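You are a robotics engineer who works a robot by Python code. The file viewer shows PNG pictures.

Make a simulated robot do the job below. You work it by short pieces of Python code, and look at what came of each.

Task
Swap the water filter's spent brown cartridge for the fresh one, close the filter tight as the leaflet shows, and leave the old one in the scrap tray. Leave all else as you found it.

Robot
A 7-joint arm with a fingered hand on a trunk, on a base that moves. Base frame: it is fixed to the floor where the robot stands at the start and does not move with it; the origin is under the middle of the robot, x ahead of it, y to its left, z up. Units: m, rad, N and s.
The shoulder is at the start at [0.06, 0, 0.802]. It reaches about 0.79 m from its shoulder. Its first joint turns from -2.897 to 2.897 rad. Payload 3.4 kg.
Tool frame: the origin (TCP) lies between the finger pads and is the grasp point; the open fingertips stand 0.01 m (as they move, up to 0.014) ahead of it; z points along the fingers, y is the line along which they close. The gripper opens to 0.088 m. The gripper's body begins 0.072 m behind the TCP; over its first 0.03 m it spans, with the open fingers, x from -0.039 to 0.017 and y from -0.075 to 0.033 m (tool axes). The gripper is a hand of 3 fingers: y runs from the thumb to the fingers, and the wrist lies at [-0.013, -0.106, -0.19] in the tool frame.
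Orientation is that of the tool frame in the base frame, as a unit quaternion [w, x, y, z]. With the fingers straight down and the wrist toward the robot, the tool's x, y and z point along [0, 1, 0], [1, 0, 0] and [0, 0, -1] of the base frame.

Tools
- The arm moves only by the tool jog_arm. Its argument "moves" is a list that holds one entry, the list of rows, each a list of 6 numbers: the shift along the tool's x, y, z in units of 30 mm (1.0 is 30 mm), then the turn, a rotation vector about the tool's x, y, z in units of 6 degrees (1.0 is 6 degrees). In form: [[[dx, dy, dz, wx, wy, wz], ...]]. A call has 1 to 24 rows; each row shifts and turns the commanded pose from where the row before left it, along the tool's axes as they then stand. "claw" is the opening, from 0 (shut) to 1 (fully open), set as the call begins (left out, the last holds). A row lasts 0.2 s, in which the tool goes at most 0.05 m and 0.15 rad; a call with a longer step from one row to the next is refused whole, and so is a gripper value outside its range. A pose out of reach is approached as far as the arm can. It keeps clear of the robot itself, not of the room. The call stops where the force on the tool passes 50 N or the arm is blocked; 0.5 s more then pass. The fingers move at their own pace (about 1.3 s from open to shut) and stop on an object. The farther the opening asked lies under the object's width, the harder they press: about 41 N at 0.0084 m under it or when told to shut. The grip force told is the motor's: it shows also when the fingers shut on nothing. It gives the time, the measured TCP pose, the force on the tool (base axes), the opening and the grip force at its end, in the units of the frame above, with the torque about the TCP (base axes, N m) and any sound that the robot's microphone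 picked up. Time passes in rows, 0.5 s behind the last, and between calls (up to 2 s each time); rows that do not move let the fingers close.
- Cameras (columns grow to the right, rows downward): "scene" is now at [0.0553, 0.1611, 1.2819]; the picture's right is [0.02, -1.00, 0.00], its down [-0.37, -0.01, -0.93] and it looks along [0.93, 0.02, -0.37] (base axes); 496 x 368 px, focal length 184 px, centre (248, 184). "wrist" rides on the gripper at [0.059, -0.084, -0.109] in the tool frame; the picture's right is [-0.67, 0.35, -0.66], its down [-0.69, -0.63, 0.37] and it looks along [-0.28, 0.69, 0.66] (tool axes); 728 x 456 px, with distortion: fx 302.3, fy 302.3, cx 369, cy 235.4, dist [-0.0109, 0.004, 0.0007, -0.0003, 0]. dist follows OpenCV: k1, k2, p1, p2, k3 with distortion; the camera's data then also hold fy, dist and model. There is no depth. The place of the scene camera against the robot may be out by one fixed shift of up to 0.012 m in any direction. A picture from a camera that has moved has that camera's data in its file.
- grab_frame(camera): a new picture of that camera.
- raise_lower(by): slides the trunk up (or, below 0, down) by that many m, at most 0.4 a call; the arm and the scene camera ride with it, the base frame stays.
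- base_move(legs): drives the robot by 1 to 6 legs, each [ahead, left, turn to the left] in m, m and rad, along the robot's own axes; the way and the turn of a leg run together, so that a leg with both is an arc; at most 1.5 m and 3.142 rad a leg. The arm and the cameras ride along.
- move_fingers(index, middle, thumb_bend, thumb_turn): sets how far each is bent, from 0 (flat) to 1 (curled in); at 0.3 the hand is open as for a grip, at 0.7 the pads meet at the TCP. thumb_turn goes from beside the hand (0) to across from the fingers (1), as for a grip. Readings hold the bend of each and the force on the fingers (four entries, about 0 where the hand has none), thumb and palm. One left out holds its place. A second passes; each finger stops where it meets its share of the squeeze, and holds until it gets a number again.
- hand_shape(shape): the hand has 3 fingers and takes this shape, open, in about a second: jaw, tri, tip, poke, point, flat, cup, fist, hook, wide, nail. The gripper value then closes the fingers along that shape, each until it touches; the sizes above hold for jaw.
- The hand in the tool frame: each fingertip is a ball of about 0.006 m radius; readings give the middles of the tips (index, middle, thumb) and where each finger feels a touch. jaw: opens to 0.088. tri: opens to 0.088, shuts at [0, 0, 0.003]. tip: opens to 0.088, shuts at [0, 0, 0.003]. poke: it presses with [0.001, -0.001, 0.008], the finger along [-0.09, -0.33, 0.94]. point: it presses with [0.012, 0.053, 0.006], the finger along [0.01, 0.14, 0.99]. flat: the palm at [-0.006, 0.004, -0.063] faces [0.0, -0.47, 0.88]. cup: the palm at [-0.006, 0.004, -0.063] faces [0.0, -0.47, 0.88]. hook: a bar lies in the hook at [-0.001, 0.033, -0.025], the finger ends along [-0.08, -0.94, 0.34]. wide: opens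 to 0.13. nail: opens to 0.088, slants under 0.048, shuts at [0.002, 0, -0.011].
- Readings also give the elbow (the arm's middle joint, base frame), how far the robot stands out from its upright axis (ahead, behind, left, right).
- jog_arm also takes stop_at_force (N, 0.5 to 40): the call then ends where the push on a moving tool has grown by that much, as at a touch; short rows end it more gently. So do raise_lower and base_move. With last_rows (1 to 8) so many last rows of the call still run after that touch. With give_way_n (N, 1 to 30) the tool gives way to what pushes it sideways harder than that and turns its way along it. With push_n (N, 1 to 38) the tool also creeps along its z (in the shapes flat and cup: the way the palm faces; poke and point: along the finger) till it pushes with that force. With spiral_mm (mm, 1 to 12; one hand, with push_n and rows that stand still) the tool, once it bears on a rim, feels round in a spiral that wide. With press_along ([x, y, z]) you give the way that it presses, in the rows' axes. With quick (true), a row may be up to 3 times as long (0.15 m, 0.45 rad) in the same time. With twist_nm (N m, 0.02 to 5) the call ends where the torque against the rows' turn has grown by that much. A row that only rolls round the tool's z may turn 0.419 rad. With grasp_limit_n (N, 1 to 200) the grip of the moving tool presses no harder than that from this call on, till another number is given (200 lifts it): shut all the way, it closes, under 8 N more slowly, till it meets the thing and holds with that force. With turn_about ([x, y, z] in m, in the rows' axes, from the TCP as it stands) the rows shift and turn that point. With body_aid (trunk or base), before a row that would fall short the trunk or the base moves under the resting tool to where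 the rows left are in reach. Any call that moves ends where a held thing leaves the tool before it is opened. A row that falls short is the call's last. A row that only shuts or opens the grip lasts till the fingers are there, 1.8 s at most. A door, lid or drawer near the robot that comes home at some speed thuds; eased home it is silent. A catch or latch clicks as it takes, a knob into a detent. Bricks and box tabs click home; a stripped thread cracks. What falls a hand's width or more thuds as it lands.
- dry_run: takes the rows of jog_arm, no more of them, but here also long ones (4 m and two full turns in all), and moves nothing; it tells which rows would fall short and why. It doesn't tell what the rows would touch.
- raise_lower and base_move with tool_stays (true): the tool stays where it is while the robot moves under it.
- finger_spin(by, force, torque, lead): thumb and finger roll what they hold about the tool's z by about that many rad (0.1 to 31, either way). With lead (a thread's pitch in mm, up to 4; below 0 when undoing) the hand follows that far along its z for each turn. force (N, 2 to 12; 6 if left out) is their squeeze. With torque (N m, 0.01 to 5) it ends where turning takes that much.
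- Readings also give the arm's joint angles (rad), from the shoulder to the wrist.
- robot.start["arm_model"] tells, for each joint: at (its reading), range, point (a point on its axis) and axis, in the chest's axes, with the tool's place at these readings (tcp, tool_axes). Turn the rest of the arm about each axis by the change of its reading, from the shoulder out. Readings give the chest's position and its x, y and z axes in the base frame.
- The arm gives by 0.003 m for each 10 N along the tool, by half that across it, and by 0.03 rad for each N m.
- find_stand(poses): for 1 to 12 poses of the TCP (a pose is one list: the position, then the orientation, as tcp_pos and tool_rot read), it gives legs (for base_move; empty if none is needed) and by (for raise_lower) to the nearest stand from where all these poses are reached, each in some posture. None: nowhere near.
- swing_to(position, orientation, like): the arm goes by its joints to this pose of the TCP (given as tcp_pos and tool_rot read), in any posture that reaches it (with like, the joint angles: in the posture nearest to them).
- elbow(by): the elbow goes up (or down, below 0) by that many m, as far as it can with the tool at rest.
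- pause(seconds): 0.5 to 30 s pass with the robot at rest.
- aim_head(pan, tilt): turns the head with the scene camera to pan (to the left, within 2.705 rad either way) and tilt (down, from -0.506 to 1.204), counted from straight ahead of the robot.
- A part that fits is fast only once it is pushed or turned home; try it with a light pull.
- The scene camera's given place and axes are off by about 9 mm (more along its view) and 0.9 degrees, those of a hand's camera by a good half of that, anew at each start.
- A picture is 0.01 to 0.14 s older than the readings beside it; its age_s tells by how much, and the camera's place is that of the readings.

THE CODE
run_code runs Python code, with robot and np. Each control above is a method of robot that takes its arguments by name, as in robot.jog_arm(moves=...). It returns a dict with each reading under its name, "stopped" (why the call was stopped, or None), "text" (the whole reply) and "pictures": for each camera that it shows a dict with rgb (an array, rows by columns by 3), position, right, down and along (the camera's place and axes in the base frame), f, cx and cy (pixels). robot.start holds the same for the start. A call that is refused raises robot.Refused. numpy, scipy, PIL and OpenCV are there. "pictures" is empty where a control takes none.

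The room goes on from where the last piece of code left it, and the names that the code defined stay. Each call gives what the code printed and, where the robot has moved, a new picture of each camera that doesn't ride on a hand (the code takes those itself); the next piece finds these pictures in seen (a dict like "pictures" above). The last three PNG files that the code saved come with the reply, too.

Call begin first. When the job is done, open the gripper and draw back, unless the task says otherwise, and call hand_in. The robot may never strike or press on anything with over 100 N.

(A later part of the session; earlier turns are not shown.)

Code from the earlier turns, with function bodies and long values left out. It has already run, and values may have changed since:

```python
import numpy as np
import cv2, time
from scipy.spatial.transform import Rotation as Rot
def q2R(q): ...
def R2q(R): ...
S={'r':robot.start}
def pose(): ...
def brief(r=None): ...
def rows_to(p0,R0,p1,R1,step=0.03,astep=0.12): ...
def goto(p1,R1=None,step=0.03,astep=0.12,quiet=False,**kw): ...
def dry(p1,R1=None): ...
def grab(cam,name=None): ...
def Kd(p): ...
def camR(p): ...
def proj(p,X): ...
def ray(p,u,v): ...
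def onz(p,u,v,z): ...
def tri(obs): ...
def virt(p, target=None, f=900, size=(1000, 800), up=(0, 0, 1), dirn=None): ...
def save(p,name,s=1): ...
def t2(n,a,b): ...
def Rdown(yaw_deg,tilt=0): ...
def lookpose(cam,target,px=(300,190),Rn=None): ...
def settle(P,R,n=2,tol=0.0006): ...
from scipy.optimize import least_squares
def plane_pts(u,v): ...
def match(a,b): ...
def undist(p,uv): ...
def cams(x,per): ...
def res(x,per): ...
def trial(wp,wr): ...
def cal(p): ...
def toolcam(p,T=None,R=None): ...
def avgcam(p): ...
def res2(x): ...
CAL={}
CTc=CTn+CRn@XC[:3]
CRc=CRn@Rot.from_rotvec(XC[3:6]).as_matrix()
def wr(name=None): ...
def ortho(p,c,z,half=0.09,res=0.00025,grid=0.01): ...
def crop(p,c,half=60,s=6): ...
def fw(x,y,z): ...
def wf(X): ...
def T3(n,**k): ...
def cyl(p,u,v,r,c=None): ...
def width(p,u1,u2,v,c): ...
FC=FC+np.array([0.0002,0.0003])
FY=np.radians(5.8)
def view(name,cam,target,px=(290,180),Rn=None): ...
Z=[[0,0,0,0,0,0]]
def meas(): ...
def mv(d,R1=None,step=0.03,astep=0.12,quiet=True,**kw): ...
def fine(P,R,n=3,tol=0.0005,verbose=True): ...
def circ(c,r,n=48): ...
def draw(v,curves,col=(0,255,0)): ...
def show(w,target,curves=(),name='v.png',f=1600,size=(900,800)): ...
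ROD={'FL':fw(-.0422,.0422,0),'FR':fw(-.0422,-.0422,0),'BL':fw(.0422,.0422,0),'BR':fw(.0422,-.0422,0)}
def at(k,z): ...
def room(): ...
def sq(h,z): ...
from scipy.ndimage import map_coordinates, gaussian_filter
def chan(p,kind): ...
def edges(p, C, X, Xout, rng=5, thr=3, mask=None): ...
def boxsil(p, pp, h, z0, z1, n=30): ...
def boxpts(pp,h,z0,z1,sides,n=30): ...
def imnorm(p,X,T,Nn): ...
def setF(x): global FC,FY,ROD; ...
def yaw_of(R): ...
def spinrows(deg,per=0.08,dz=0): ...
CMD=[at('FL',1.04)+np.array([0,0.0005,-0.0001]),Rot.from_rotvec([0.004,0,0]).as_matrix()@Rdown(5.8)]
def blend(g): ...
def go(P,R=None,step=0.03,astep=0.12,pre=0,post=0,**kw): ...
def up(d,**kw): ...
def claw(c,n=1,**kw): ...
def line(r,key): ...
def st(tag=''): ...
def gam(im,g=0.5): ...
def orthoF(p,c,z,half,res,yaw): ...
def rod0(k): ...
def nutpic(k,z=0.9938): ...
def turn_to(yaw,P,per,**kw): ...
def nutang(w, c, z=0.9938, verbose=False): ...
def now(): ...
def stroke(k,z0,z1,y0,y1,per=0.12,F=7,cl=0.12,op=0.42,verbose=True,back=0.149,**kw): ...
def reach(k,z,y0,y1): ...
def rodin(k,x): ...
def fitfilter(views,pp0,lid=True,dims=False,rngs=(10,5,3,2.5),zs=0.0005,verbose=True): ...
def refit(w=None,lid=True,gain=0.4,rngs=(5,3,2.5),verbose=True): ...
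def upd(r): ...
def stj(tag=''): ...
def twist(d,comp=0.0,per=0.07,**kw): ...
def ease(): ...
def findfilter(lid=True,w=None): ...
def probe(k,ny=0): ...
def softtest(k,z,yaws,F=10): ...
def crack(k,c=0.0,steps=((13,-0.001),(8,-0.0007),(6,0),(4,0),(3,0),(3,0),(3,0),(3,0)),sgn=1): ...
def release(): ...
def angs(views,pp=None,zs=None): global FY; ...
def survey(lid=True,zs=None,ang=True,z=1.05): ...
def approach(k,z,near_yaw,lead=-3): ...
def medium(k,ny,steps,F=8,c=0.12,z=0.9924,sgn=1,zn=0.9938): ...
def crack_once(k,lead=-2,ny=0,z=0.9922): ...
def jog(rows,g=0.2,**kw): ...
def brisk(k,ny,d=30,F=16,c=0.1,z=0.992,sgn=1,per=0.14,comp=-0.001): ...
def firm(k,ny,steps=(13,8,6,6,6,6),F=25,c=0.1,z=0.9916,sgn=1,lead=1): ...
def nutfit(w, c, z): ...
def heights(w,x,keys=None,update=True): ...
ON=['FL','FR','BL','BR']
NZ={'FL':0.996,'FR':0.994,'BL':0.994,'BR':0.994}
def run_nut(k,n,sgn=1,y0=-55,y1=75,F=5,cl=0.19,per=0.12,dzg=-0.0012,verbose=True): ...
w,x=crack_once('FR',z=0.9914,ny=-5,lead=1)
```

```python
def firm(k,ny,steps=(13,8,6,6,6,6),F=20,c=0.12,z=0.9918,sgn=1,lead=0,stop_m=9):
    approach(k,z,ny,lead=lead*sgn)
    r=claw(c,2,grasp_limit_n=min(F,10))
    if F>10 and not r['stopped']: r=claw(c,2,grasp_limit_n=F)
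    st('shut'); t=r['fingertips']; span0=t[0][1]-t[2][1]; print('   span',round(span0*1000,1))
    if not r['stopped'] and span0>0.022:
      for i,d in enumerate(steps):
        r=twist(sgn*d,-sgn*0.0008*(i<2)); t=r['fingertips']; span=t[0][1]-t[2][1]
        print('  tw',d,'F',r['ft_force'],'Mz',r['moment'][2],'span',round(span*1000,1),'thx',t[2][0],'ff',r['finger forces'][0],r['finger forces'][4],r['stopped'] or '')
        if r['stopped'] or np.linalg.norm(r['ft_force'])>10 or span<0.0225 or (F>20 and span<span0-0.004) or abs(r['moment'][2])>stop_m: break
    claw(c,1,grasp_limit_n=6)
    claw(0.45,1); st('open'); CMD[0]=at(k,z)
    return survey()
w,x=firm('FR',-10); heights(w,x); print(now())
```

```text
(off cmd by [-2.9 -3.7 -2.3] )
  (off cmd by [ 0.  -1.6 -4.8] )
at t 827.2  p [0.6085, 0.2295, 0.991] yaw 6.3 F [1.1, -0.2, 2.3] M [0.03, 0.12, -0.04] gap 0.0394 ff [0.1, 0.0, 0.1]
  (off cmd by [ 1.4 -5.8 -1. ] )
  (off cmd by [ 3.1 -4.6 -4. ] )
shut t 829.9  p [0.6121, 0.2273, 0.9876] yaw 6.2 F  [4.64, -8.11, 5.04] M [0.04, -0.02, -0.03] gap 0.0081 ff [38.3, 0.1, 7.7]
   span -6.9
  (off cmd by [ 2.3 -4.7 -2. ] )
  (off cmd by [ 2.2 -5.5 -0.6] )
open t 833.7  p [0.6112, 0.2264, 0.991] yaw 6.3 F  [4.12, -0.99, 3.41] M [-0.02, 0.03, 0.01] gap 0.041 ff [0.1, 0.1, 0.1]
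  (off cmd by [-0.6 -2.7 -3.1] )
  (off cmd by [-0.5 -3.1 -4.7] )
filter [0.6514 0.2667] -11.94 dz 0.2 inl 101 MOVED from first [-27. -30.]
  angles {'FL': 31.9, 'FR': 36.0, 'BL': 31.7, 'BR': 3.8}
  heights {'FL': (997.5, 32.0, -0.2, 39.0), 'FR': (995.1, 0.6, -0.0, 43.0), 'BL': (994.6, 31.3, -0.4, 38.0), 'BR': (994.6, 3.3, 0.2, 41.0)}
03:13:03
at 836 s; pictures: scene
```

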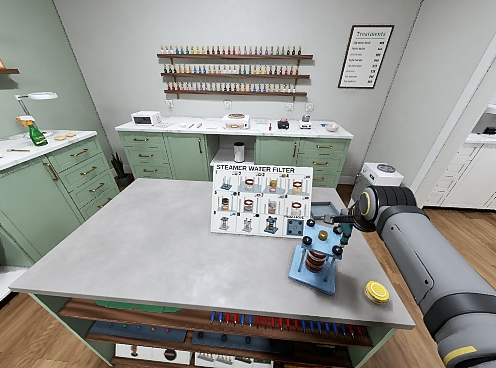

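```python
def sync(w=None):
    P,R,_=meas() if w is None else (None,None,None)
    if w is not None: R=camR(w)@CRc.T; P=w['position']-R@CTc
    e=P-CMD[0]; g=1 if np.linalg.norm(e)>0.0025 else 0.4
    if g==1: print('  resync',(e*1000).round(1))
    CMD[0]=CMD[0]+g*e; CMD[1]=Rot.from_rotvec(g*Rot.from_matrix(R@CMD[1].T).as_rotvec()).as_matrix()@CMD[1]
_survey=survey
def survey(**kw):
    w,x=_survey(**kw); sync(w); return w,x
sync(); survey()
w,x=firm('FR',-10); heights(w,x); print(now())
```

```text
resync [ 0.4 -2.8 -4.1]
filter [0.6509 0.2663] -11.83 dz 0.7 inl 101  from first [-28. -30.]
  angles {'FL': 31.6, 'FR': 1.3, 'BL': 32.2, 'BR': 3.9}
at t 840.4  p [0.6006, 0.2333, 0.9925] yaw 7.4 F [0.5, -0.4, 0.0] M [0.0, -0.03, 0.04] gap 0.0404 ff [0.0, 0.0, 0.0]
shut t 842.6  p [0.6011, 0.2336, 0.9923] yaw 7.4 F  [0.93, 1.66, 0.03] M [0.02, -0.03, -0.06] gap 0.0217 ff [17.1, 0.0, 16.8]
   span 32.7
  tw 13 F [1.4, 1.3, -0.6] Mz -0.18 span 31.8 thx 0.0047 ff 18.0 17.5 
  tw 8 F [1.0, 1.7, 0.5] Mz -0.13 span 32.3 thx 0.0033 ff 20.6 18.2 
  tw 6 F [2.1, 2.1, -0.2] Mz -0.19 span 33.9 thx 0.0013 ff 21.7 18.6 
  tw 6 F [0.8, 1.0, -1.3] Mz -0.2 span 33.6 thx -0.0009 ff 20.1 18.4 
  tw 6 F [0.2, 2.9, 0.3] Mz -0.14 span 33.6 thx -0.0009 ff 19.9 17.8 
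  tw 6 F [0.5, 2.7, -1.0] Mz -0.24 span 34.9 thx -0.0009 ff 20.1 18.0 
open t 852.4  p [0.6004, 0.2324, 0.9916] yaw 52.1 F  [0.22, 0.2, -0.24] M [0.0, -0.01, -0.01] gap 0.0387 ff [0.1, 0.0, 0.0]
filter [0.6518 0.2655] -11.82 dz 0.6 inl 102  from first [-27. -31.]
  angles {'FL': 31.5, 'FR': 25.6, 'BL': 32.0, 'BR': 4.9}
  heights {'FL': (997.5, 33.5, -0.1, 45.0), 'FR': (994.8, 28.3, -0.1, 41.0), 'BL': (994.7, 33.6, -0.4, 51.0), 'BR': (994.8, 3.7, -0.3, 43.0)}
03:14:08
at 856 s; pictures: scene
```

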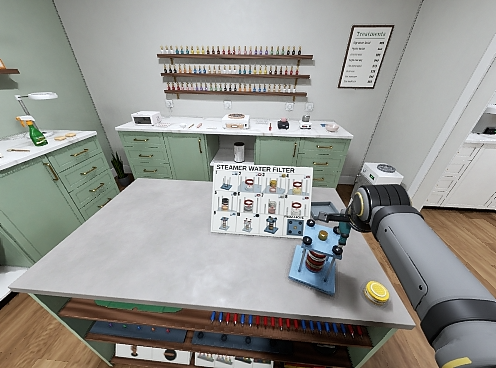

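```python
w,x=firm('FR',-40,steps=(15,15,15,20,20,20),F=18); heights(w,x); print(now())
```

```text
at t 860.0  p [0.6018, 0.2321, 0.9919] yaw -40.5 F [0.3, 0.3, -0.6] M [0.01, 0.03, 0.01] gap 0.0387 ff [0.0, 0.1, 0.0]
  (off cmd by [3.1 3.1 0.6] )
shut t 862.3  p [0.6047, 0.2362, 0.9924] yaw -39.9 F  [3.29, 0.87, 0.04] M [-0.01, -0.02, 0.17] gap 0.0185 ff [24.7, 0.1, 16.6]
   span 32.3
  tw 15 F [8.0, 5.5, -0.1] Mz -0.03 span 32.3 thx 0.0045 ff 19.7 16.2 
  tw 15 F [4.6, 8.3, 0.8] Mz -0.13 span 32.5 thx 0.006 ff 19.2 19.1 
  (off cmd by [1.4 4.6 0.4] )
  tw 15 F [1.7, 9.2, 1.0] Mz -0.18 span 32.5 thx 0.0011 ff 18.7 19.5 
  (off cmd by [0.2 5.7 0.4] )
  tw 20 F [-1.4, 10.1, -0.7] Mz -0.17 span 33.9 thx -0.0021 ff 18.8 19.1 
  (off cmd by [-0.1  4.4  0.9] )
  (off cmd by [-0.1  4.8  0.8] )
open t 871.1  p [0.6007, 0.2365, 0.9926] yaw 24.7 F  [0.06, 0.76, 0.38] M [0.0, 0.05, -0.02] gap 0.0367 ff [0.2, 0.0, 0.0]
filter [0.6511 0.266 ] -11.47 dz 0.9 inl 102  from first [-28. -31.]
  angles {'FL': 31.5, 'FR': 2.8, 'BL': 31.6, 'BR': 4.8}
  heights {'FL': (997.5, 31.9, -0.2, 46.0), 'FR': (995.1, 2.5, 0.2, 44.0), 'BL': (994.6, 33.4, -0.3, 46.0), 'BR': (994.7, 4.2, -0.1, 43.0)}
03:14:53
at 874 s; pictures: scene
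```

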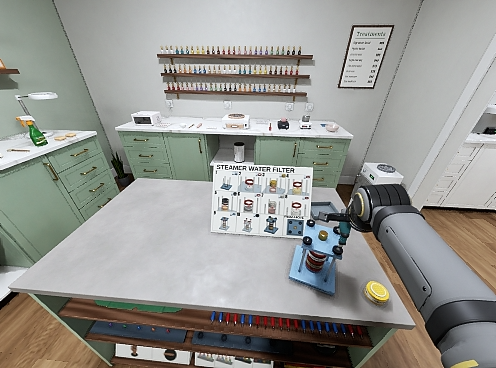

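```python
def firm2(k,y0,steps,F=16,c=0.12,sgn=1,first=True,dzg=-0.0019):
    z=NZ[k]+dzg
    a=S['A'].get(k) or 0; flat=np.degrees(FY)+a+18; flat=y0+((flat-y0+18)%36-18)
    if first: approach(k,z,y0,lead=0)
    else: turn_to(flat,at(k,z),0.14,pre=1,claw=0.45)
    r=claw(c,2,grasp_limit_n=min(F,8))
    if F>8: r=claw(c,1,grasp_limit_n=F)
    out=[]
    for i,d in enumerate(steps):
        r=twist(sgn*d,0,per=0.1); t=r['fingertips']; span=t[0][1]-t[2][1]; w=wr()
        try: a=nutang(w,ROD[k],NZ[k])
        except Exception: a=None
        if a: S['A'][k]=float(a[0])
        out.append('%s|M%.2f|F%.0f|s%.0f'%(a and a[0],r['moment'][2],np.linalg.norm(r['ft_force']),span*1000))
        if r['stopped'] or np.linalg.norm(r['ft_force'])>9 or span<0.0225: break
    print('  ',out,r['stopped'] or '')
    if F>10: claw(c,1,grasp_limit_n=6)
    claw(0.45,1)
for i in range(3): firm2('FR',-15,(20,20,20,20),first=(i==0))
w,x=survey(); heights(w,x); print(now())
```

```text
at t 877.6  p [0.6017, 0.2336, 0.9928] yaw -26.7 F [-0.6, 0.6, -0.4] M [-0.02, -0.01, -0.03] gap 0.0367 ff [0.1, 0.0, 0.1]
   ['5.6|M-0.13|F9|s27', '8.2|M-0.09|F11|s28'] 
   ['None|M0.01|F4|s25', '4.5|M0.01|F3|s25', '2.7|M-0.06|F6|s22'] 
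   ['31.2|M0.02|F9|s20'] 
  (off cmd by [ 1.9  4.7 -0.7] )
  (off cmd by [3.  5.4 0.1] )
filter [0.6476 0.2621] -6.71 dz 0.4 inl 110 MOVED from first [-31. -34.]
  angles {'FL': 31.4, 'FR': 28.1, 'BL': 31.2, 'BR': 4.2}
  heights {'FL': (997.2, 32.3, -0.1, 49.0), 'FR': (994.8, 29.0, 0.1, 41.0), 'BL': (994.5, 31.8, -0.5, 40.0), 'BR': (994.6, 4.5, -0.3, 47.0)}
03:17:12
at 908 s; pictures: scene
```

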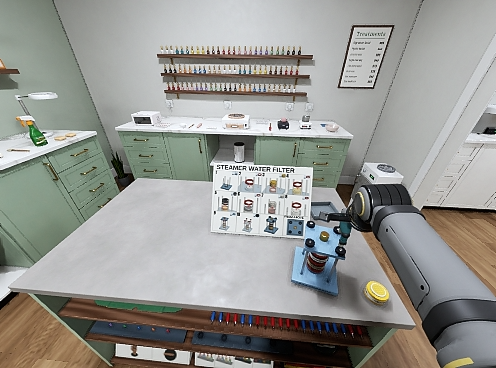

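```python
ims=[]
approach('FR',0.9921,-5,lead=0); stj()
def intool(k,z):
    w=wr(); x=fitfilter([w],[*FC,FY],rngs=(5,3,2.5),verbose=False); R=camR(w)@CRc.T; P=w['position']-R@CTc
    X=at(rodin(k,x),z+x[3]); print('  nut top in tool mm',(R.T@(X-P)*1000).round(1),'inl',S['inl'],'dz',round(x[3]*1000,1))
    v=virt(w,at(k,z-0.004),f=1100,size=(520,460)); return gam(draw(v,[circ(X,0.0132)]),0.7)
ims.append(intool('FR',0.994))
for F in (4,10):
    r=claw(0.12,3,grasp_limit_n=F); st(F); print('   ',r['fingertips'][0],r['fingertips'][2],line(r,'touch')); ims.append(intool('FR',0.994))
save(np.hstack(ims),'m.png')
```

```text
at t 911.5  p [0.6003, 0.2249, 0.9908] yaw 3.6 F [0.8, 0.7, 1.4] M [-0.04, -0.03, -0.02] gap 0.0392 ff [0.0, 0.0, 0.0]
 t 911.5  p [0.6003, 0.2249, 0.9908] yaw 3.6 F [0.8, 0.7, 1.4] M [-0.04, -0.03, -0.02] gap 0.0392 ff [0.0, 0.0, 0.0]
      J [-0.157, -0.337, -0.386, 2.07, -0.007, 0.749, -0.199] chest [0.1762, 0.2549, 0.948]  [2.443, -1.92]
  nut top in tool mm [-0.7  0.4 -2.6] inl 93 dz -0.4
4 t 913.2  p [0.6016, 0.2241, 0.991] yaw 3.5 F  [1.83, -1.09, 2.42] M [-0.07, -0.32, -0.06] gap 0.0165 ff [4.0, 0.0, 2.6]
    [-0.0008, 0.014, 0.0025] [-0.0005, -0.0142, 0.0027]  [[0.0004, 0.015, 0.0028], -, [0.0004, -0.0128, 0.0031]]
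  nut top in tool mm [ 0.3 -0.3 -2.4] inl 85 dz -0.5
10 t 913.9  p [0.6013, 0.2244, 0.9912] yaw 3.5 F  [2.78, -1.6, 2.86] M [0.05, 0.0, 0.03] gap 0.0146 ff [0.0, 0.1, 0.0]
    [0.0002, 0.0139, 0.0037] [0.0002, -0.0139, 0.0021] None
  nut top in tool mm [-0.  -0.1 -2.2] inl 85 dz -0.3
at 914 s; pictures: scene, m.png
```

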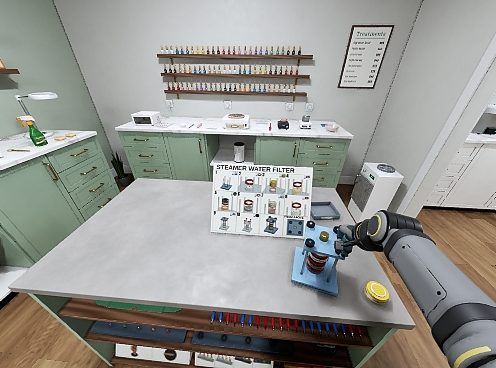

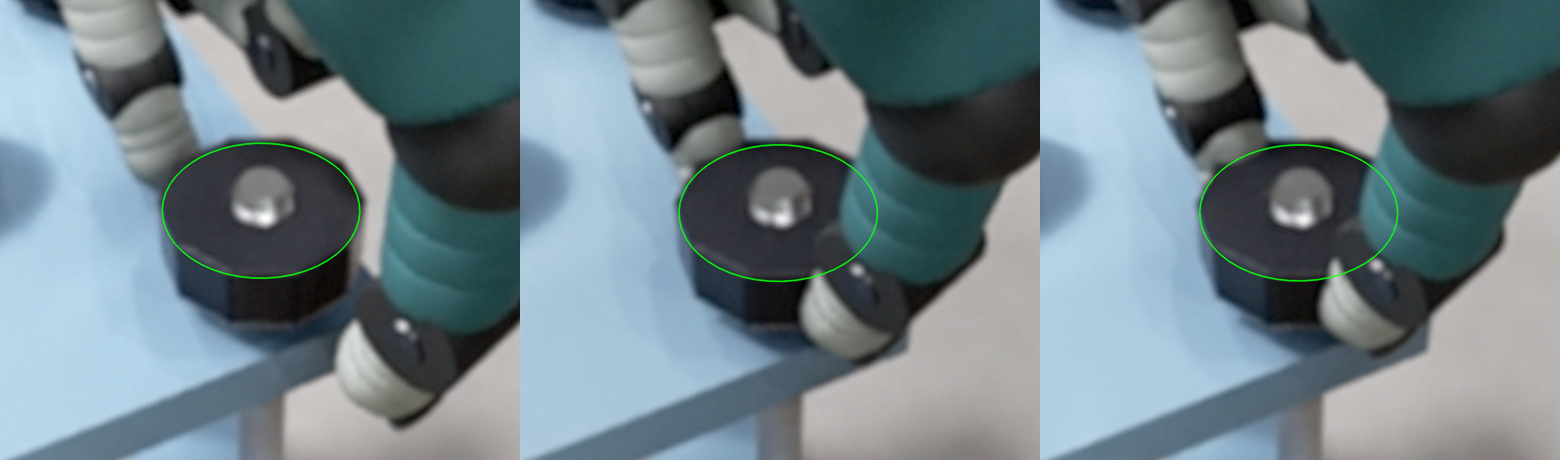

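```python
claw(0.45,1); go(at('FR',0.9975),step=0.004); go(at('FR',0.9948),step=0.002); st()
ims=[intool('FR',0.994)]
r=claw(0.12,3,grasp_limit_n=8); st(); print('   ',r['fingertips'][0],r['fingertips'][2],line(r,'touch')); ims.append(intool('FR',0.994))
def tw_read(k,d,per=0.1,comp=0):
    r=twist(d,comp,per=per); t=r['fingertips']; span=t[0][1]-t[2][1]; w=wr()
    try: a=nutang(w,ROD[k],NZ[k])
    except Exception: a=None
    print('  tw',d,'F',r['ft_force'],'M',r['moment'],'span',round(span*1000,1),'thx',t[2][0],'ang',a and a[0],r['stopped'] or '')
    return bool(r['stopped'] or np.linalg.norm(r['ft_force'])>7 or span<0.0225)
for d in (12,12,12,15,15):
    if tw_read('FR',d): break
claw(0.45,1)
```

```text
t 917.3  p [0.6015, 0.2258, 0.9938] yaw 3.6 F [0.1, -0.5, 0.2] M [-0.03, -0.02, 0.03] gap 0.0386 ff [0.0, 0.0, 0.1]
  nut top in tool mm [-0.4 -0.1  0.4] inl 91 dz -0.1
 t 918.7  p [0.6008, 0.226, 0.9944] yaw 3.6 F  [1.01, 0.08, 0.25] M [0.02, -0.03, -0.03] gap 0.0212 ff [8.8, 0.1, 6.5]
    [-0.0004, 0.0158, 0.0046] [0.0004, -0.0189, 0.002]  [[0.0004, 0.0132, 0.0046], -, [0.0001, -0.0147, 0.002]]
  nut top in tool mm [-0.3 -0.7 -0. ] inl 88 dz 0.4
  tw 12 F [2.2, -1.8, -0.2] M [-0.03, 0.0, -0.06] span 35.1 thx 0.0021 ang 29.5 
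  tw 12 F [2.1, -1.4, 0.1] M [0.02, -0.04, -0.17] span 35.1 thx 0.0021 ang 2.1 
  tw 12 F [1.7, -1.0, -0.1] M [0.04, -0.03, -0.08] span 33.7 thx -0.0006 ang 18.3 
  tw 15 F [1.8, 3.3, 3.0] M [0.05, 0.0, -0.1] span 33.7 thx -0.0006 ang 33.9 
  tw 15 F [0.4, 1.5, 2.1] M [0.0, 0.01, -0.07] span 34.8 thx -0.0006 ang 12.2
at 926 s; pictures: scene
```

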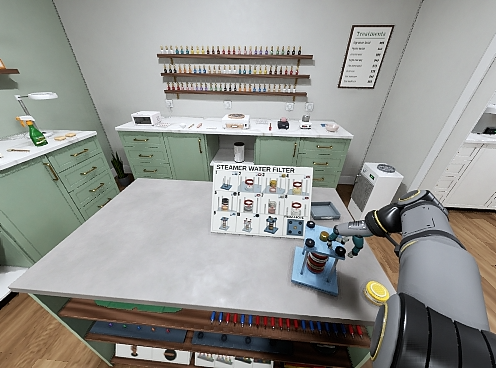

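```python
def run_nut(k,n,sgn=1,y0=-50,y1=70,F=8,cl=0.15,per=0.12,dzg=0.0003,pitch=0.00125,verbose=True,first=True):
    a,b=(y0,y1) if sgn>0 else (y1,y0); dz=sgn*pitch*(y1-y0)/360
    z=NZ[k]+dzg
    if first: go(at(k,max(CMD[0][2],z+0.025)),Rdown(a),step=0.025,astep=0.14,claw=0.42); go(at(k,z),step=0.008)
    ok=True
    for i in range(n):
        z=NZ[k]+dzg
        if i or not first:
            r=turn_to(a,at(k,z),0.149,pre=1,claw=0.42)
            if r['stopped']: ok=False; break
        r=claw(cl,1,grasp_limit_n=F); t0=r['fingertips']
        r=turn_to(b,at(k,z+dz),per,g=0); NZ[k]+=dz*0.97; t=r['fingertips']; span=t[0][1]-t[2][1]
        if verbose: print('  ',i,'span %.0f %.0f'%((t0[0][1]-t0[2][1])*1000,span*1000),'F',r['ft_force'],'Mz',r['moment'][2],'e',((pose()[0]-CMD[0])*1000).round(1),r['stopped'] or '')
        if r['stopped'] or np.linalg.norm(r['ft_force'])>8 or span<0.024: ok=False; break
    claw(0.45,1); return ok
NZ['FR']=0.9943
run_nut('FR',6,first=False); w,x=survey(ang=False); heights(w,x); print(NZ,now())
```

```text
0 span 35 35 F [-1.2, -0.5, 1.5] Mz -0.09 e [-1.5  0.4 -1.3] 
   1 span 34 34 F [0.0, -1.1, 0.1] Mz -0.07 e [ 0.1  0.1 -1. ] 
   2 span 36 36 F [-0.5, -2.4, 2.2] Mz -0.05 e [-0.5  0.  -1.1] 
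   3 span 32 32 F [-0.2, -1.9, -3.1] Mz -0.06 e [-0.6  0.5 -0.5] 
   4 span 35 35 F [-1.3, -1.0, -0.7] Mz -0.02 e [ 1.3 -0.6  1.7] 
   5 span 36 35 F [-1.8, -0.9, 2.6] Mz -0.03 e [-0.2  0.6 -0.7] 
filter [0.6478 0.2615] -6.74 dz 0.5 inl 99  from first [-31. -35.]
  heights {'FL': (997.7, 31.9, 0.1, 43.0), 'FR': (997.9, 27.1, 0.2, 43.0), 'BL': (994.6, 32.6, -0.1, 41.0), 'BR': (994.9, 4.0, -0.2, 43.0)}
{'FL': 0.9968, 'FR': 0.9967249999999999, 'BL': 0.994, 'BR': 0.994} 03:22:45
at 991 s; pictures: scene
```

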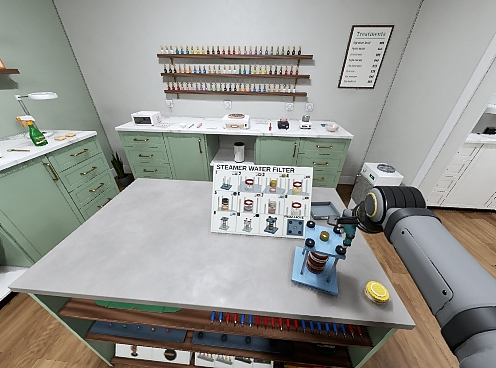

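```python
HB=0.0005
def setNZ(h):
    for k,v in h.items():
        if v[3]>=25 and abs(v[2])<1.5 and abs(v[0]/1000-HB-NZ[k])<0.003: NZ[k]=0.3*NZ[k]+0.7*(v[0]/1000-HB)
NZ.update(FL=0.9971,FR=0.9973,BL=0.9942,BR=0.9942)
ok=run_nut('BL',6,pitch=0.0015); w,x=survey(ang=False); setNZ(heights(w,x)); print(NZ,now())
if ok:
    ok=run_nut('BR',6,pitch=0.0015,y0=-55,y1=65); w,x=survey(ang=False); setNZ(heights(w,x)); print(NZ,now())
```

```text
(off cmd by [ 0.8  3.3 -2.2] )
   0 span 34 34 F [-2.3, 0.4, 0.9] Mz -0.07 e [-0.4  1.   1.4] 
   1 span 36 36 F [-2.0, -0.2, 1.4] Mz -0.03 e [ 0.5  0.2 -2.6] 
   2 span 35 34 F [-2.7, -0.2, 0.4] Mz -0.07 e [-0.6  0.4 -2.9] 
   3 span 35 35 F [0.6, -0.8, -0.2] Mz 0.02 e [ 0.4 -0.6 -0.8] 
   4 span 34 35 F [0.3, -0.3, 2.1] Mz -0.03 e [-1.5 -0.9 -1.4] 
   5 span 34 36 F [-0.9, 1.1, -0.4] Mz -0.02 e [ 0.2  0.2 -1.9] 
filter [0.6473 0.2618] -6.88 dz 1.1 inl 93  from first [-31. -35.]
  resync [-1.2  0.2 -2.5]
  heights {'FL': (996.5, 31.4, 0.1, 39.0), 'FR': (996.7, 27.9, 0.4, 40.0), 'BL': (996.1, 18.9, 0.4, 42.0), 'BR': (993.8, 4.1, 0.4, 45.0)}
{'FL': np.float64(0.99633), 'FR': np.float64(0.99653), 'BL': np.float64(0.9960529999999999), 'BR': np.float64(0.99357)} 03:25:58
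   0 span 34 35 F [-3.3, 3.2, 0.7] Mz -0.05 e [ 0.9 -0.4  1. ] 
   1 span 35 35 F [-3.5, 3.0, 1.0] Mz -0.01 e [ 0.9  0.2 -0.4] 
   2 span 35 35 F [-2.9, 0.6, 0.0] Mz -0.04 e [ 0.1  0.8 -1.8] 
   3 span 35 35 F [-1.0, 1.4, 2.1] Mz -0.05 e [ 0.1 -0.1 -1. ] 
   4 span 36 35 F [-3.0, 1.6, 0.1] Mz -0.06 e [-0.7  0.5 -0.2] 
   5 span 35 35 F [-3.0, 0.3, 0.0] Mz 0.01 e [ 0.8 -0.  -0.7] 
filter [0.6477 0.2616] -7.34 dz 0.8 inl 90  from first [-31. -35.]
  heights {'FL': (996.9, 32.3, -0.0, 38.0), 'FR': (997.9, 28.0, 0.5, 44.0), 'BL': (996.7, 18.3, 0.7, 42.0), 'BR': (997.1, 18.4, 1.0, 52.0)}
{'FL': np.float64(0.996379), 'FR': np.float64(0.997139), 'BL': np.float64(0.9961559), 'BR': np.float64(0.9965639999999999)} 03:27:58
at 1124 s; pictures: scene
```

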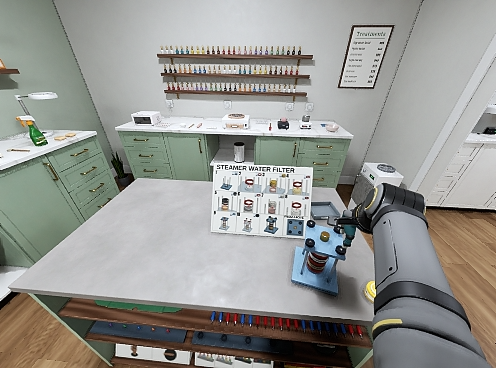

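```python
NZ.update(FL=0.9966,FR=0.9971,BL=0.9965,BR=0.9965)
ok=run_nut('FL',12,verbose=False); w,x=survey(ang=False); print(ok,NZ); setNZ(heights(w,x)); print(now())
v=show(w,at('FL',0.99),[circ(at('FL',0.998),0.003)],f=1200,size=(600,500)); save(gam(v['ov'],0.7),'v.png')
```

```text
(off cmd by [ 0.4  1.1 -3.9] )
filter [0.6474 0.262 ] -6.91 dz 0.2 inl 95  from first [-31. -35.]
True {'FL': 1.0014500000000002, 'FR': 0.9971, 'BL': 0.9965, 'BR': 0.9965}
  heights {'FL': (999.9, 10.8, -0.3, 48.0), 'FR': (997.6, 28.5, 0.3, 42.0), 'BL': (996.9, 18.6, 0.3, 41.0), 'BR': (997.2, 18.9, 0.5, 48.0)}
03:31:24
at 1249 s; pictures: scene, v.png
```

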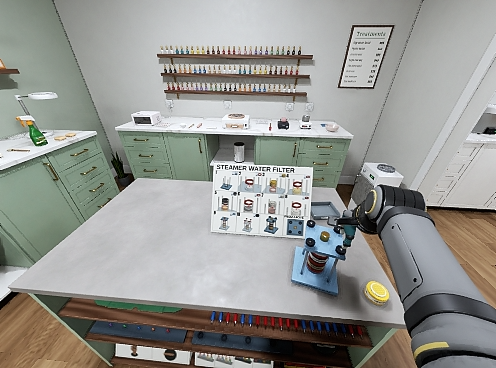

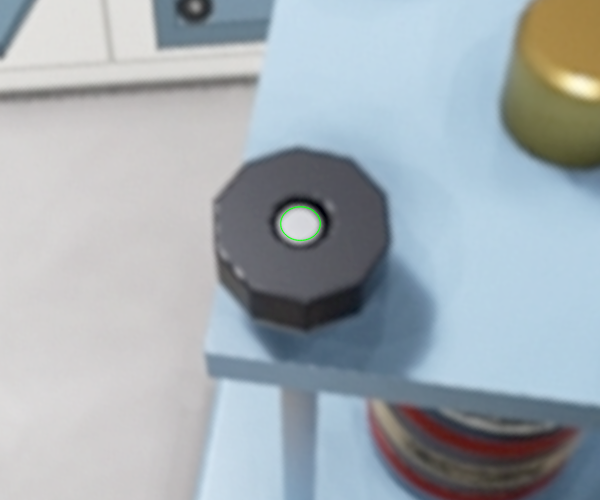

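```python
def mf(r=None):
    r=r or S['r']; l=line(r,'mean force'); return np.array(eval(l)) if l else np.array(r['ft_force'])
NZ['FL']=0.9992
upd(robot.hand_shape(shape='tri')); claw(0.42,1)
go(at('FL',1.025),Rdown(0),step=0.025); go(at('FL',1.004),step=0.008); go(at('FL',NZ['FL']+0.0003),step=0.002); st()
r=claw(0.15,4,grasp_limit_n=8); st(); print(r['fingertips'])
for i in range(3):
    r=up(0.002,step=0.001,post=4,g=0); st(i)
    if mf()[2]<-2.5: break
w=wr(); v=show(w,at('FL',0.995),[circ(at('FL',0.998),0.003)],f=1200,size=(600,500)); save(gam(v['ov'],0.7),'v.png')
```

```text
t 1254.5  p [0.6113, 0.3084, 0.9996] yaw -0.2 F [0.3, -0.3, 0.4] M [0.0, 0.02, 0.0] gap 0.0361 ff [0.0, 0.0, 0.0]
 t 1256.2  p [0.6112, 0.3086, 0.9995] yaw -0.2 F  [-0.37, -0.01, 0.02] M [0.01, 0.0, -0.03] gap 0.0224 ff [3.6, 2.8, 6.4]
[[0.0069, 0.0173, 0.0038], [-0.0081, 0.0164, 0.0023], [-0.0001, -0.017, 0.0023]]
0 t 1257.5  p [0.6103, 0.309, 1.0015] yaw -0.2 F  [-0.06, -0.22, -0.04] M [0.0, -0.02, -0.01] gap 0.0218 ff [3.6, 3.0, 6.4]
1 t 1258.8  p [0.6113, 0.3093, 1.0026] yaw -0.2 F  [-0.91, -0.62, -0.4] M [0.0, 0.01, 0.01] gap 0.0212 ff [3.2, 3.1, 6.8]
2 t 1260.1  p [0.6122, 0.3091, 1.005] yaw -0.2 F  [-1.03, -0.29, -0.91] M [0.0, 0.01, 0.02] gap 0.0212 ff [3.3, 3.0, 6.8]
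at 1260 s; pictures: scene, v.png
```

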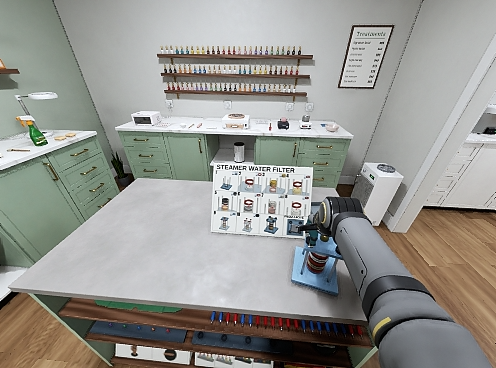

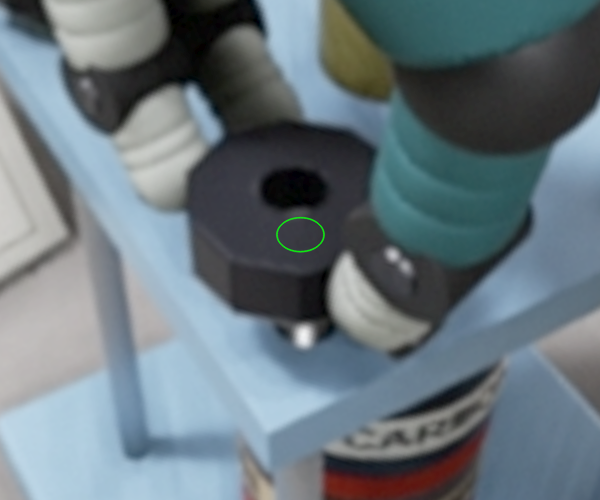

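```python
up(0.02,step=0.003); st(); up(0.03,step=0.015)
go([0.56,0.50,1.05],Rdown(6)); st()
w=wr('p1'); s=grab('scene','s3')
def topmap(p,z=0.822,c=(0.68,0.42),half=0.42,res=0.001):
    im=np.ascontiguousarray(orthoF(p,c,z,half,res,0))
    for x in np.arange(0.3,1.11,0.1):
        vv=int((c[0]+half-x)/res); cv2.line(im,(0,vv),(im.shape[1],vv),(255,0,0),1); cv2.putText(im,'%.1f'%x,(2,vv-2),0,0.4,(255,0,0))
    for y in np.arange(0.0,0.85,0.1):
        uu=int((c[1]+half-y)/res); cv2.line(im,(uu,0),(uu,im.shape[0]),(255,0,0),1); cv2.putText(im,'%.1f'%y,(uu+2,12),0,0.4,(255,0,0))
    return im
save(np.hstack([topmap(w),topmap(CAL['c8'])]),'m.png')
```

```text
t 1261.9  p [0.6117, 0.3099, 1.0248] yaw -0.2 F [-1.1, 0.0, -0.6] M [0.02, -0.01, -0.03] gap 0.0223 ff [3.2, 3.7, 6.9]
 t 1265.6  p [0.5631, 0.4994, 1.0496] yaw 6.0 F [-0.3, -0.6, 0.1] M [0.0, 0.03, 0.0] gap 0.0217 ff [2.8, 3.8, 6.3]
at 1266 s; pictures: scene, m.png
```

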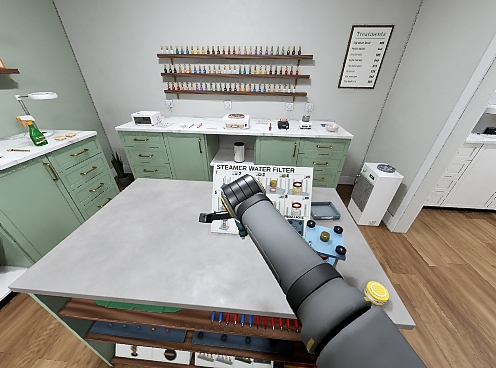

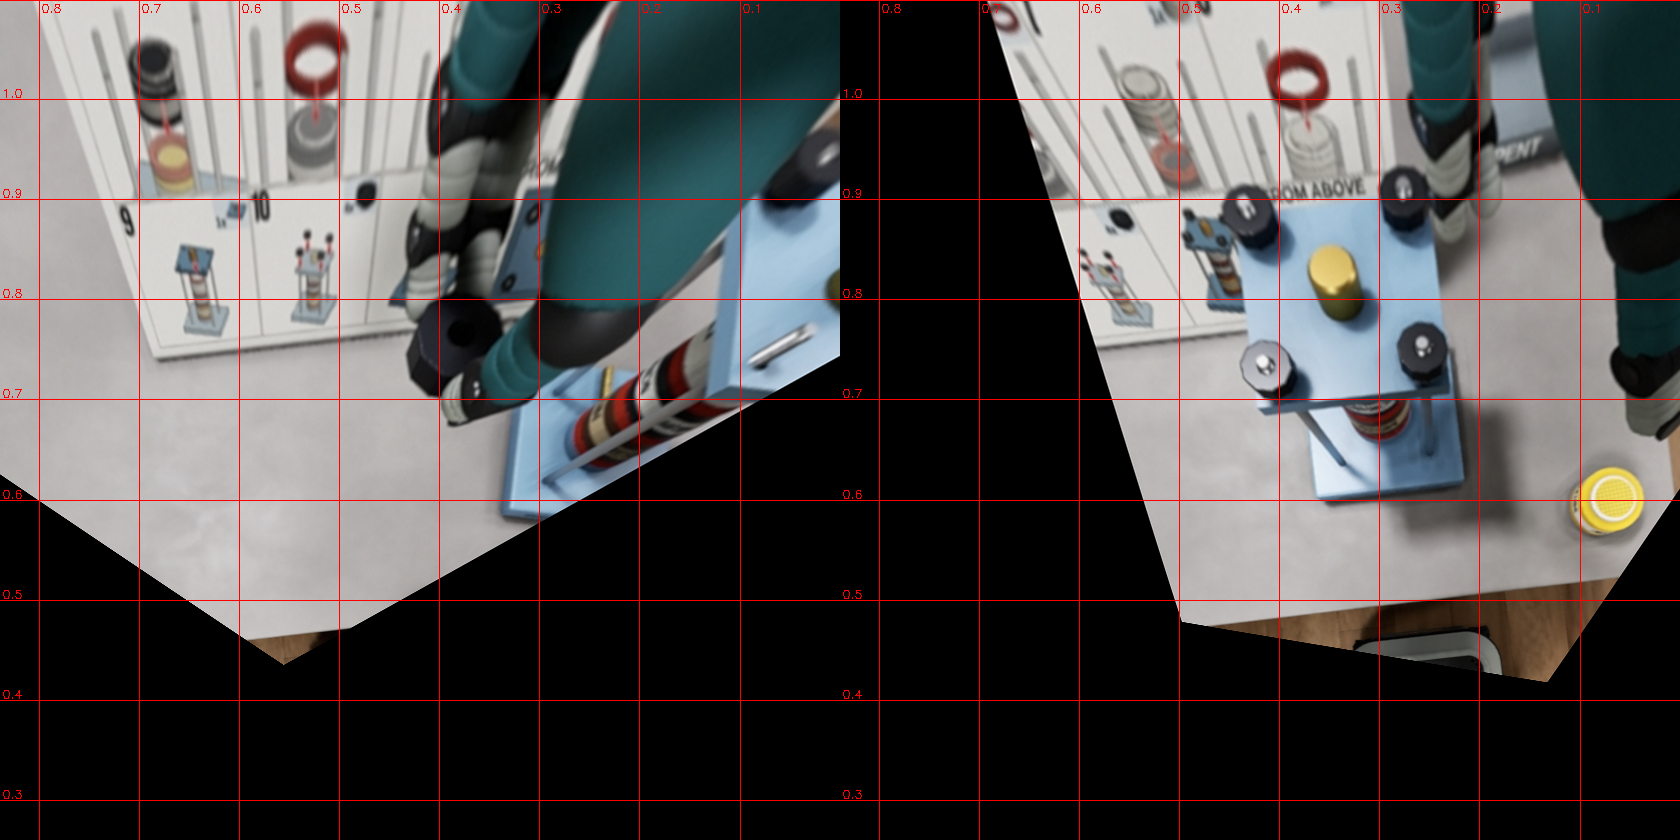

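```python
PARK={'FL':[0.52,0.71],'FR':[0.525,0.66],'BL':[0.53,0.61],'BR':[0.535,0.56]}
def park_nut(k,zt=None):
    p=PARK[k]
    go(at(p,max(CMD[0][2],1.04)),Rdown(15),step=0.035); go(at(p,0.86),step=0.03); go(at(p,0.846),step=0.007); sync(); st('over')
    r=go(at(p,0.830),step=0.002,stop_at_force=2.5); jog(Z*3,g=0); st('down')
    return r
r=park_nut('FL')
w=wr(); v=show(w,at(PARK['FL'],0.83),[],f=1200,size=(600,500)); save(gam(v['ov'],0.7),'v.png')
```

```text
(off cmd by [ 3.6  0.5 -2. ] )
over t 1270.9  p [0.5199, 0.7083, 0.8471] yaw 15.0 F [-0.5, 0.2, -0.9] M [-0.01, -0.03, -0.04] gap 0.0201 ff [3.1, 4.1, 6.7]
  STOP stopped in row 9: the force on the tool changed by as much as was asked; the commanded pose now lies on the row's line, as far along as the tool got [0.5201, 0.711, 0.8339] [-0.5, 0.1, -0.3]
down t 1274.2  p [0.5201, 0.711, 0.8339] yaw 15.0 F  [0.0, 0.09, 0.56] M [-0.01, -0.03, -0.01] gap 0.0201 ff [3.3, 4.3, 6.9]
at 1274 s; pictures: scene, v.png
```

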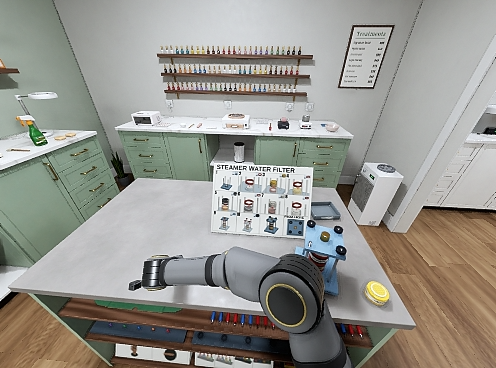

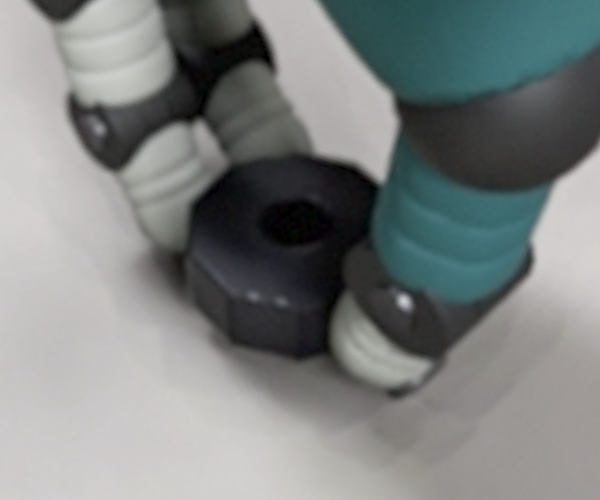

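```python
print(S['r']['elbow'],S['r']['joint angles'])
claw(0.42,2); up(0.03,step=0.01); w=wr(); v=show(w,at(PARK['FL'],0.83),[circ(at([0.5201,0.711],0.834),0.0132)],f=1200,size=(500,400)); save(gam(v['ov'],0.7),'v.png')
ON.remove('FL'); NPOS={'FL':[0.5201,0.711]}
go(at(CMD[0],1.04),step=0.035)
upd(robot.hand_shape(shape='tip')); claw(0.42,1)
w,x=survey(ang=False); heights(w,x)
def off_thread(k,n=8,**kw):
    ok=run_nut(k,6,verbose=False,**kw); NZ[k]=min(NZ[k],0.9992)
    for i in range(n-6):
        if ok: ok=run_nut(k,1,verbose=False,first=False,**kw); NZ[k]=min(NZ[k],0.9992)
    return ok
print(off_thread('FR',7)); w,x=survey(ang=False); heights(w,x); print(now())
```

```text
[0.3802, 0.376, 1.1331] [-0.442, 0.696, 0.817, 1.562, -1.272, 1.016, 1.593]
filter [0.647  0.2623] -6.9 dz 0.7 inl 97  from first [-32. -34.]
  heights {'FR': (997.7, 27.5, 0.7, 37.0), 'BL': (996.9, 17.4, 0.2, 37.0), 'BR': (997.2, 17.9, 0.5, 51.0)}
  (off cmd by [ 1.7 -2.5 -3. ] )
True
filter [0.6479 0.2614] -6.88 dz 1.2 inl 85  from first [-31. -35.]
  heights {'FR': (999.3, 5.0, -0.3, 51.0), 'BL': (996.8, 16.2, -0.1, 41.0), 'BR': (997.1, 19.1, 0.2, 50.0)}
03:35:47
at 1361 s; pictures: scene, v.png
```

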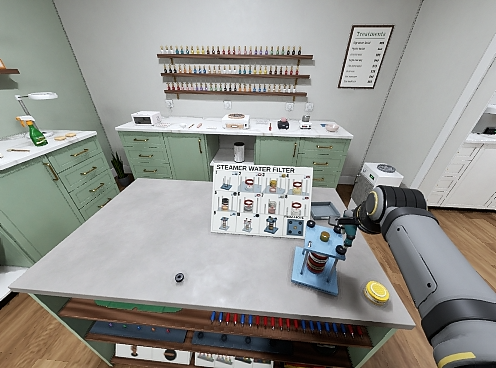

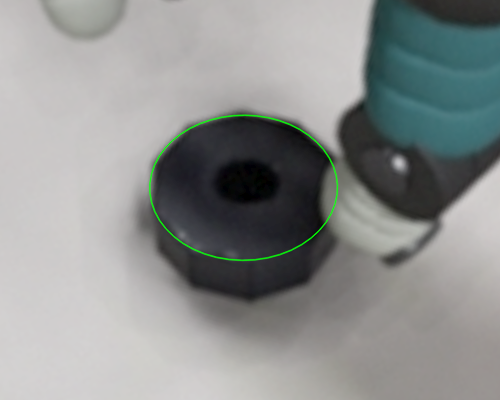

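```python
def take_nut(k):
    upd(robot.hand_shape(shape='tri')); claw(0.42,1)
    go(at(k,1.025),Rdown(0),step=0.025); go(at(k,1.004),step=0.008); go(at(k,0.9994),step=0.002)
    r=claw(0.15,3,grasp_limit_n=8); st('grip'); f0=mf()[2]
    for i in range(3):
        r=up(0.002,step=0.001,post=4,g=0); st(i)
        if mf()[2]-f0<-2.5:
            print('still on'); go(at(k,0.9994),step=0.002); claw(0.45,1); return False
    r=up(0.02,step=0.003,stop_at_force=5); st('up')
    return not r['stopped'] and r['finger_gap']>0.018
def finish_nut(k):
    if not take_nut(k): return False
    up(0.02,step=0.015); park_nut(k); NPOS[k]=pose()[0][:2].tolist()
    if not 0.8315<pose()[0][2]<0.8365: print('odd height'); return False
    claw(0.42,2); up(0.03,step=0.01); w=wr(); S['im']=gam(show(w,at(NPOS[k],0.83),[circ(at(NPOS[k],0.834),0.0132)],name=None,f=900,size=(400,300))['ov'],0.7)
    ON.remove(k); go(at(CMD[0],1.04),step=0.035); upd(robot.hand_shape(shape='tip')); claw(0.42,1); return True
ok=finish_nut('FR'); print(ok)
if ok:
    save(S['im'],'v.png'); survey(ang=False)
    print(off_thread('BL',9)); w,x=survey(ang=False); heights(w,x); print(now())
```

```text
grip t 1368.0  p [0.5997, 0.2263, 0.9998] yaw 0.2 F  [0.12, 0.12, -0.03] M [0.0, 0.02, 0.01] gap 0.0244 ff [3.3, 2.8, 5.8]
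0 t 1369.5  p [0.5996, 0.2253, 1.0009] yaw 0.3 F  [-0.1, 0.2, -0.01] M [0.01, 0.02, 0.0] gap 0.0237 ff [3.2, 2.7, 6.0]
1 t 1370.8  p [0.6011, 0.2246, 1.0008] yaw 0.2 F  [-0.25, 0.56, -0.4] M [-0.02, 0.03, 0.01] gap 0.0237 ff [3.2, 2.6, 6.2]
2 t 1372.1  p [0.5986, 0.2256, 1.0046] yaw 0.3 F  [-0.1, -0.19, -0.45] M [-0.04, -0.01, -0.01] gap 0.0237 ff [3.2, 2.6, 6.0]
up t 1374.0  p [0.599, 0.2263, 1.0252] yaw 0.2 F [-0.2, -0.4, -0.1] M [0.01, 0.01, 0.02] gap 0.0232 ff [3.6, 2.3, 5.7]
over t 1381.8  p [0.5249, 0.6596, 0.8464] yaw 14.8 F [-0.6, 0.6, 0.0] M [0.0, 0.03, -0.04] gap 0.0233 ff [3.1, 3.3, 5.5]
  STOP stopped in row 9: the force on the tool changed by as much as was asked; the commanded pose now lies on the row's line, as far along as the tool got [0.5251, 0.6602, 0.8335] [1.0, 0.4, 1.7]
down t 1385.2  p [0.5256, 0.6602, 0.8333] yaw 14.7 F  [-0.23, -0.14, 1.83] M [-0.01, -0.01, -0.03] gap 0.0209 ff [4.0, 3.5, 6.9]
True
  (off cmd by [ 1.4  0.1 -4.9] )
filter [0.6481 0.2608] -6.9 dz 0.1 inl 88  from first [-31. -36.]
  resync [ 1.4  0.1 -4.6]
  (off cmd by [ 0.  -1.5  4. ] )
True
filter [0.6484 0.2605] -7.04 dz 1.1 inl 90  from first [-30. -36.]
  heights {'BL': (998.5, 17.8, 0.4, 39.0), 'BR': (997.0, 18.5, 0.7, 49.0)}
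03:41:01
at 1495 s; pictures: scene, v.png
```

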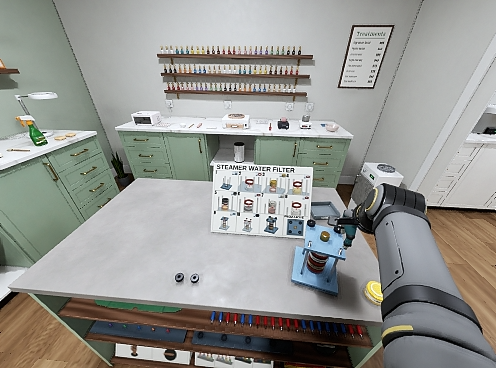

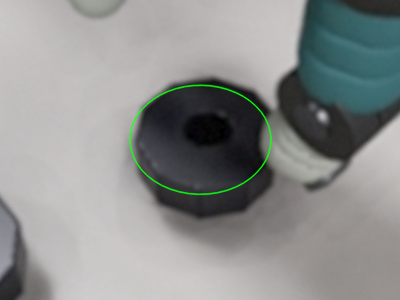

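```python
def survey(lid=True,ang=False,z=1.05):
    if CMD[0][2]<z-0.02: go(at(CMD[0],z-0.015),step=0.012)
    go(fw(-0.05,-0.035,z),Rdown(np.degrees(FY)),post=4)
    w,x=_survey(lid=lid,ang=ang,z=z); sync(w); return w,x
survey()
NZ['BL']=0.9984; run_nut('BL',2,verbose=True); up(0.025,step=0.012)
ok=finish_nut('BL'); print(ok)
if ok:
    save(S['im'],'v.png'); survey()
    print(off_thread('BR',9,y0=-55,y1=65)); w,x=survey(); heights(w,x); print(now())
```

```text
filter [0.6482 0.2617] -6.94 dz 1.8 inl 94  from first [-31. -35.]
   0 span 33 34 F [0.2, -0.3, -0.2] Mz -0.02 e [ 0.2 -0.2 -1. ] 
   1 span 35 34 F [-0.8, 2.2, -0.4] Mz -0.03 e [ 0.4 -0.4 -1.7] 
grip t 1526.8  p [0.6948, 0.2958, 0.9985] yaw 0.2 F  [-1.23, -0.41, 0.05] M [-0.01, 0.0, 0.02] gap 0.0241 ff [2.7, 1.6, 6.7]
0 t 1528.1  p [0.6944, 0.2967, 1.0014] yaw 0.2 F  [-0.68, -0.64, -0.29] M [0.02, -0.03, -0.03] gap 0.0233 ff [3.6, 2.4, 6.2]
1 t 1529.4  p [0.6946, 0.2969, 1.0026] yaw 0.2 F  [-1.51, -1.02, -0.75] M [-0.01, 0.03, -0.01] gap 0.0233 ff [3.1, 2.3, 6.6]
2 t 1530.7  p [0.6951, 0.2965, 1.0044] yaw 0.2 F  [-0.6, -0.59, -0.14] M [0.0, 0.03, 0.03] gap 0.0236 ff [3.7, 2.4, 6.1]
up t 1532.7  p [0.6959, 0.298, 1.025] yaw 0.2 F [-0.2, -0.4, -0.5] M [-0.01, 0.0, -0.01] gap 0.0236 ff [3.8, 2.3, 6.0]
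over t 1540.3  p [0.5311, 0.6088, 0.8457] yaw 15.0 F [0.6, -0.7, 0.7] M [0.02, -0.01, 0.03] gap 0.0212 ff [5.1, 2.5, 6.1]
  STOP stopped in row 8: the force on the tool changed by as much as was asked; the commanded pose now lies on the row's line, as far along as the tool got [0.5309, 0.6107, 0.8339] [-0.4, 0.0, -0.3]
down t 1543.4  p [0.5307, 0.6106, 0.8339] yaw 15.0 F  [-0.06, -0.3, 0.71] M [0.0, -0.01, -0.03] gap 0.0209 ff [5.5, 2.6, 6.3]
True
filter [0.648  0.2619] -6.85 dz 0.6 inl 91  from first [-31. -35.]
  (off cmd by [-1.4 -2.2 -3.9] )
  (off cmd by [-1.9 -1.  -3.6] )
  (off cmd by [-3.1  0.4 -3.8] )
  (off cmd by [-2.7  0.3 -3.4] )
  (off cmd by [-1.9 -0.2 -4.4] )
True
  (off cmd by [-0.6 -2.7 -3.7] )
  (off cmd by [-4.3  0.4 -4.4] )
  (off cmd by [-2.5  1.1 -3.2] )
filter [0.6485 0.2617] -6.79 dz 0.3 inl 95  from first [-30. -35.]
  resync [-2. -0. -3.]
  heights {'BR': (998.7, 31.8, 0.0, 40.0)}
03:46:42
at 1657 s; pictures: scene, v.png
```

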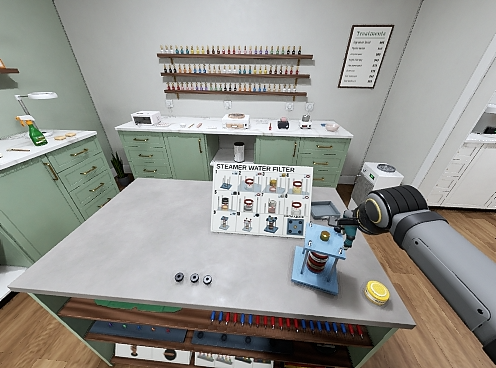

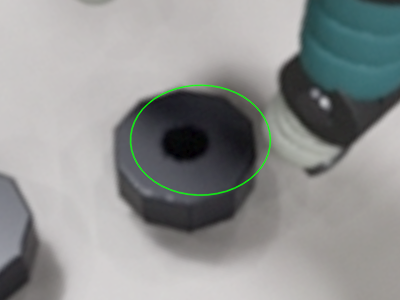

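```python
survey()
ok=finish_nut('BR'); print(ok)
if ok: save(S['im'],'v.png'); w,x=survey(); v=show(w,fw(0,0,0.96),[circ(at(k,0.998),0.003) for k in ROD]+[circ(fw(0,0,1.0012),0.013)],name='v2.png',f=900,size=(800,700))
print(NPOS,now())
```

```text
filter [0.6482 0.2614] -6.91 dz 0.4 inl 86  from first [-31. -35.]
grip t 1666.7  p [0.6852, 0.2155, 0.9993] yaw -0.1 F  [-1.74, -0.14, 0.2] M [0.02, 0.0, 0.0] gap 0.0241 ff [2.6, 1.9, 6.8]
0 t 1668.0  p [0.6848, 0.2141, 0.9993] yaw -0.1 F  [-3.17, 0.27, -0.59] M [0.01, 0.03, 0.01] gap 0.0241 ff [3.0, 1.6, 7.6]
1 t 1669.3  p [0.6856, 0.2141, 1.002] yaw -0.1 F  [-2.49, -0.17, -0.79] M [-0.01, 0.01, -0.03] gap 0.0241 ff [3.3, 1.8, 7.5]
2 t 1670.6  p [0.6843, 0.2121, 1.0048] yaw -0.1 F  [-1.23, 0.61, -0.73] M [0.03, 0.02, 0.0] gap 0.0243 ff [3.7, 2.0, 6.8]
up t 1672.4  p [0.6865, 0.2143, 1.0247] yaw -0.1 F [-0.2, 0.1, 0.2] M [0.03, -0.02, 0.0] gap 0.0247 ff [4.0, 2.5, 6.3]
over t 1679.2  p [0.5349, 0.5594, 0.8467] yaw 15.0 F [0.3, 0.3, -0.4] M [-0.02, 0.03, -0.02] gap 0.0237 ff [4.7, 1.5, 6.4]
  STOP stopped in row 9: the force on the tool changed by as much as was asked; the commanded pose now lies on the row's line, as far along as the tool got [0.5355, 0.5609, 0.8346] [-0.6, -0.8, 0.1]
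down t 1682.3  p [0.5355, 0.5608, 0.8349] yaw 15.0 F  [0.26, -0.08, 0.36] M [-0.03, -0.02, 0.06] gap 0.0208 ff [4.8, 1.6, 6.3]
True
filter [0.6466 0.2609] -7.2 dz 1.2 inl 97  from first [-32. -36.]
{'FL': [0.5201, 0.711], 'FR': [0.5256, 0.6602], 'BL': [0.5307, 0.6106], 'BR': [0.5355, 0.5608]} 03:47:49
at 1694 s; pictures: scene, v.png, v2.png
```

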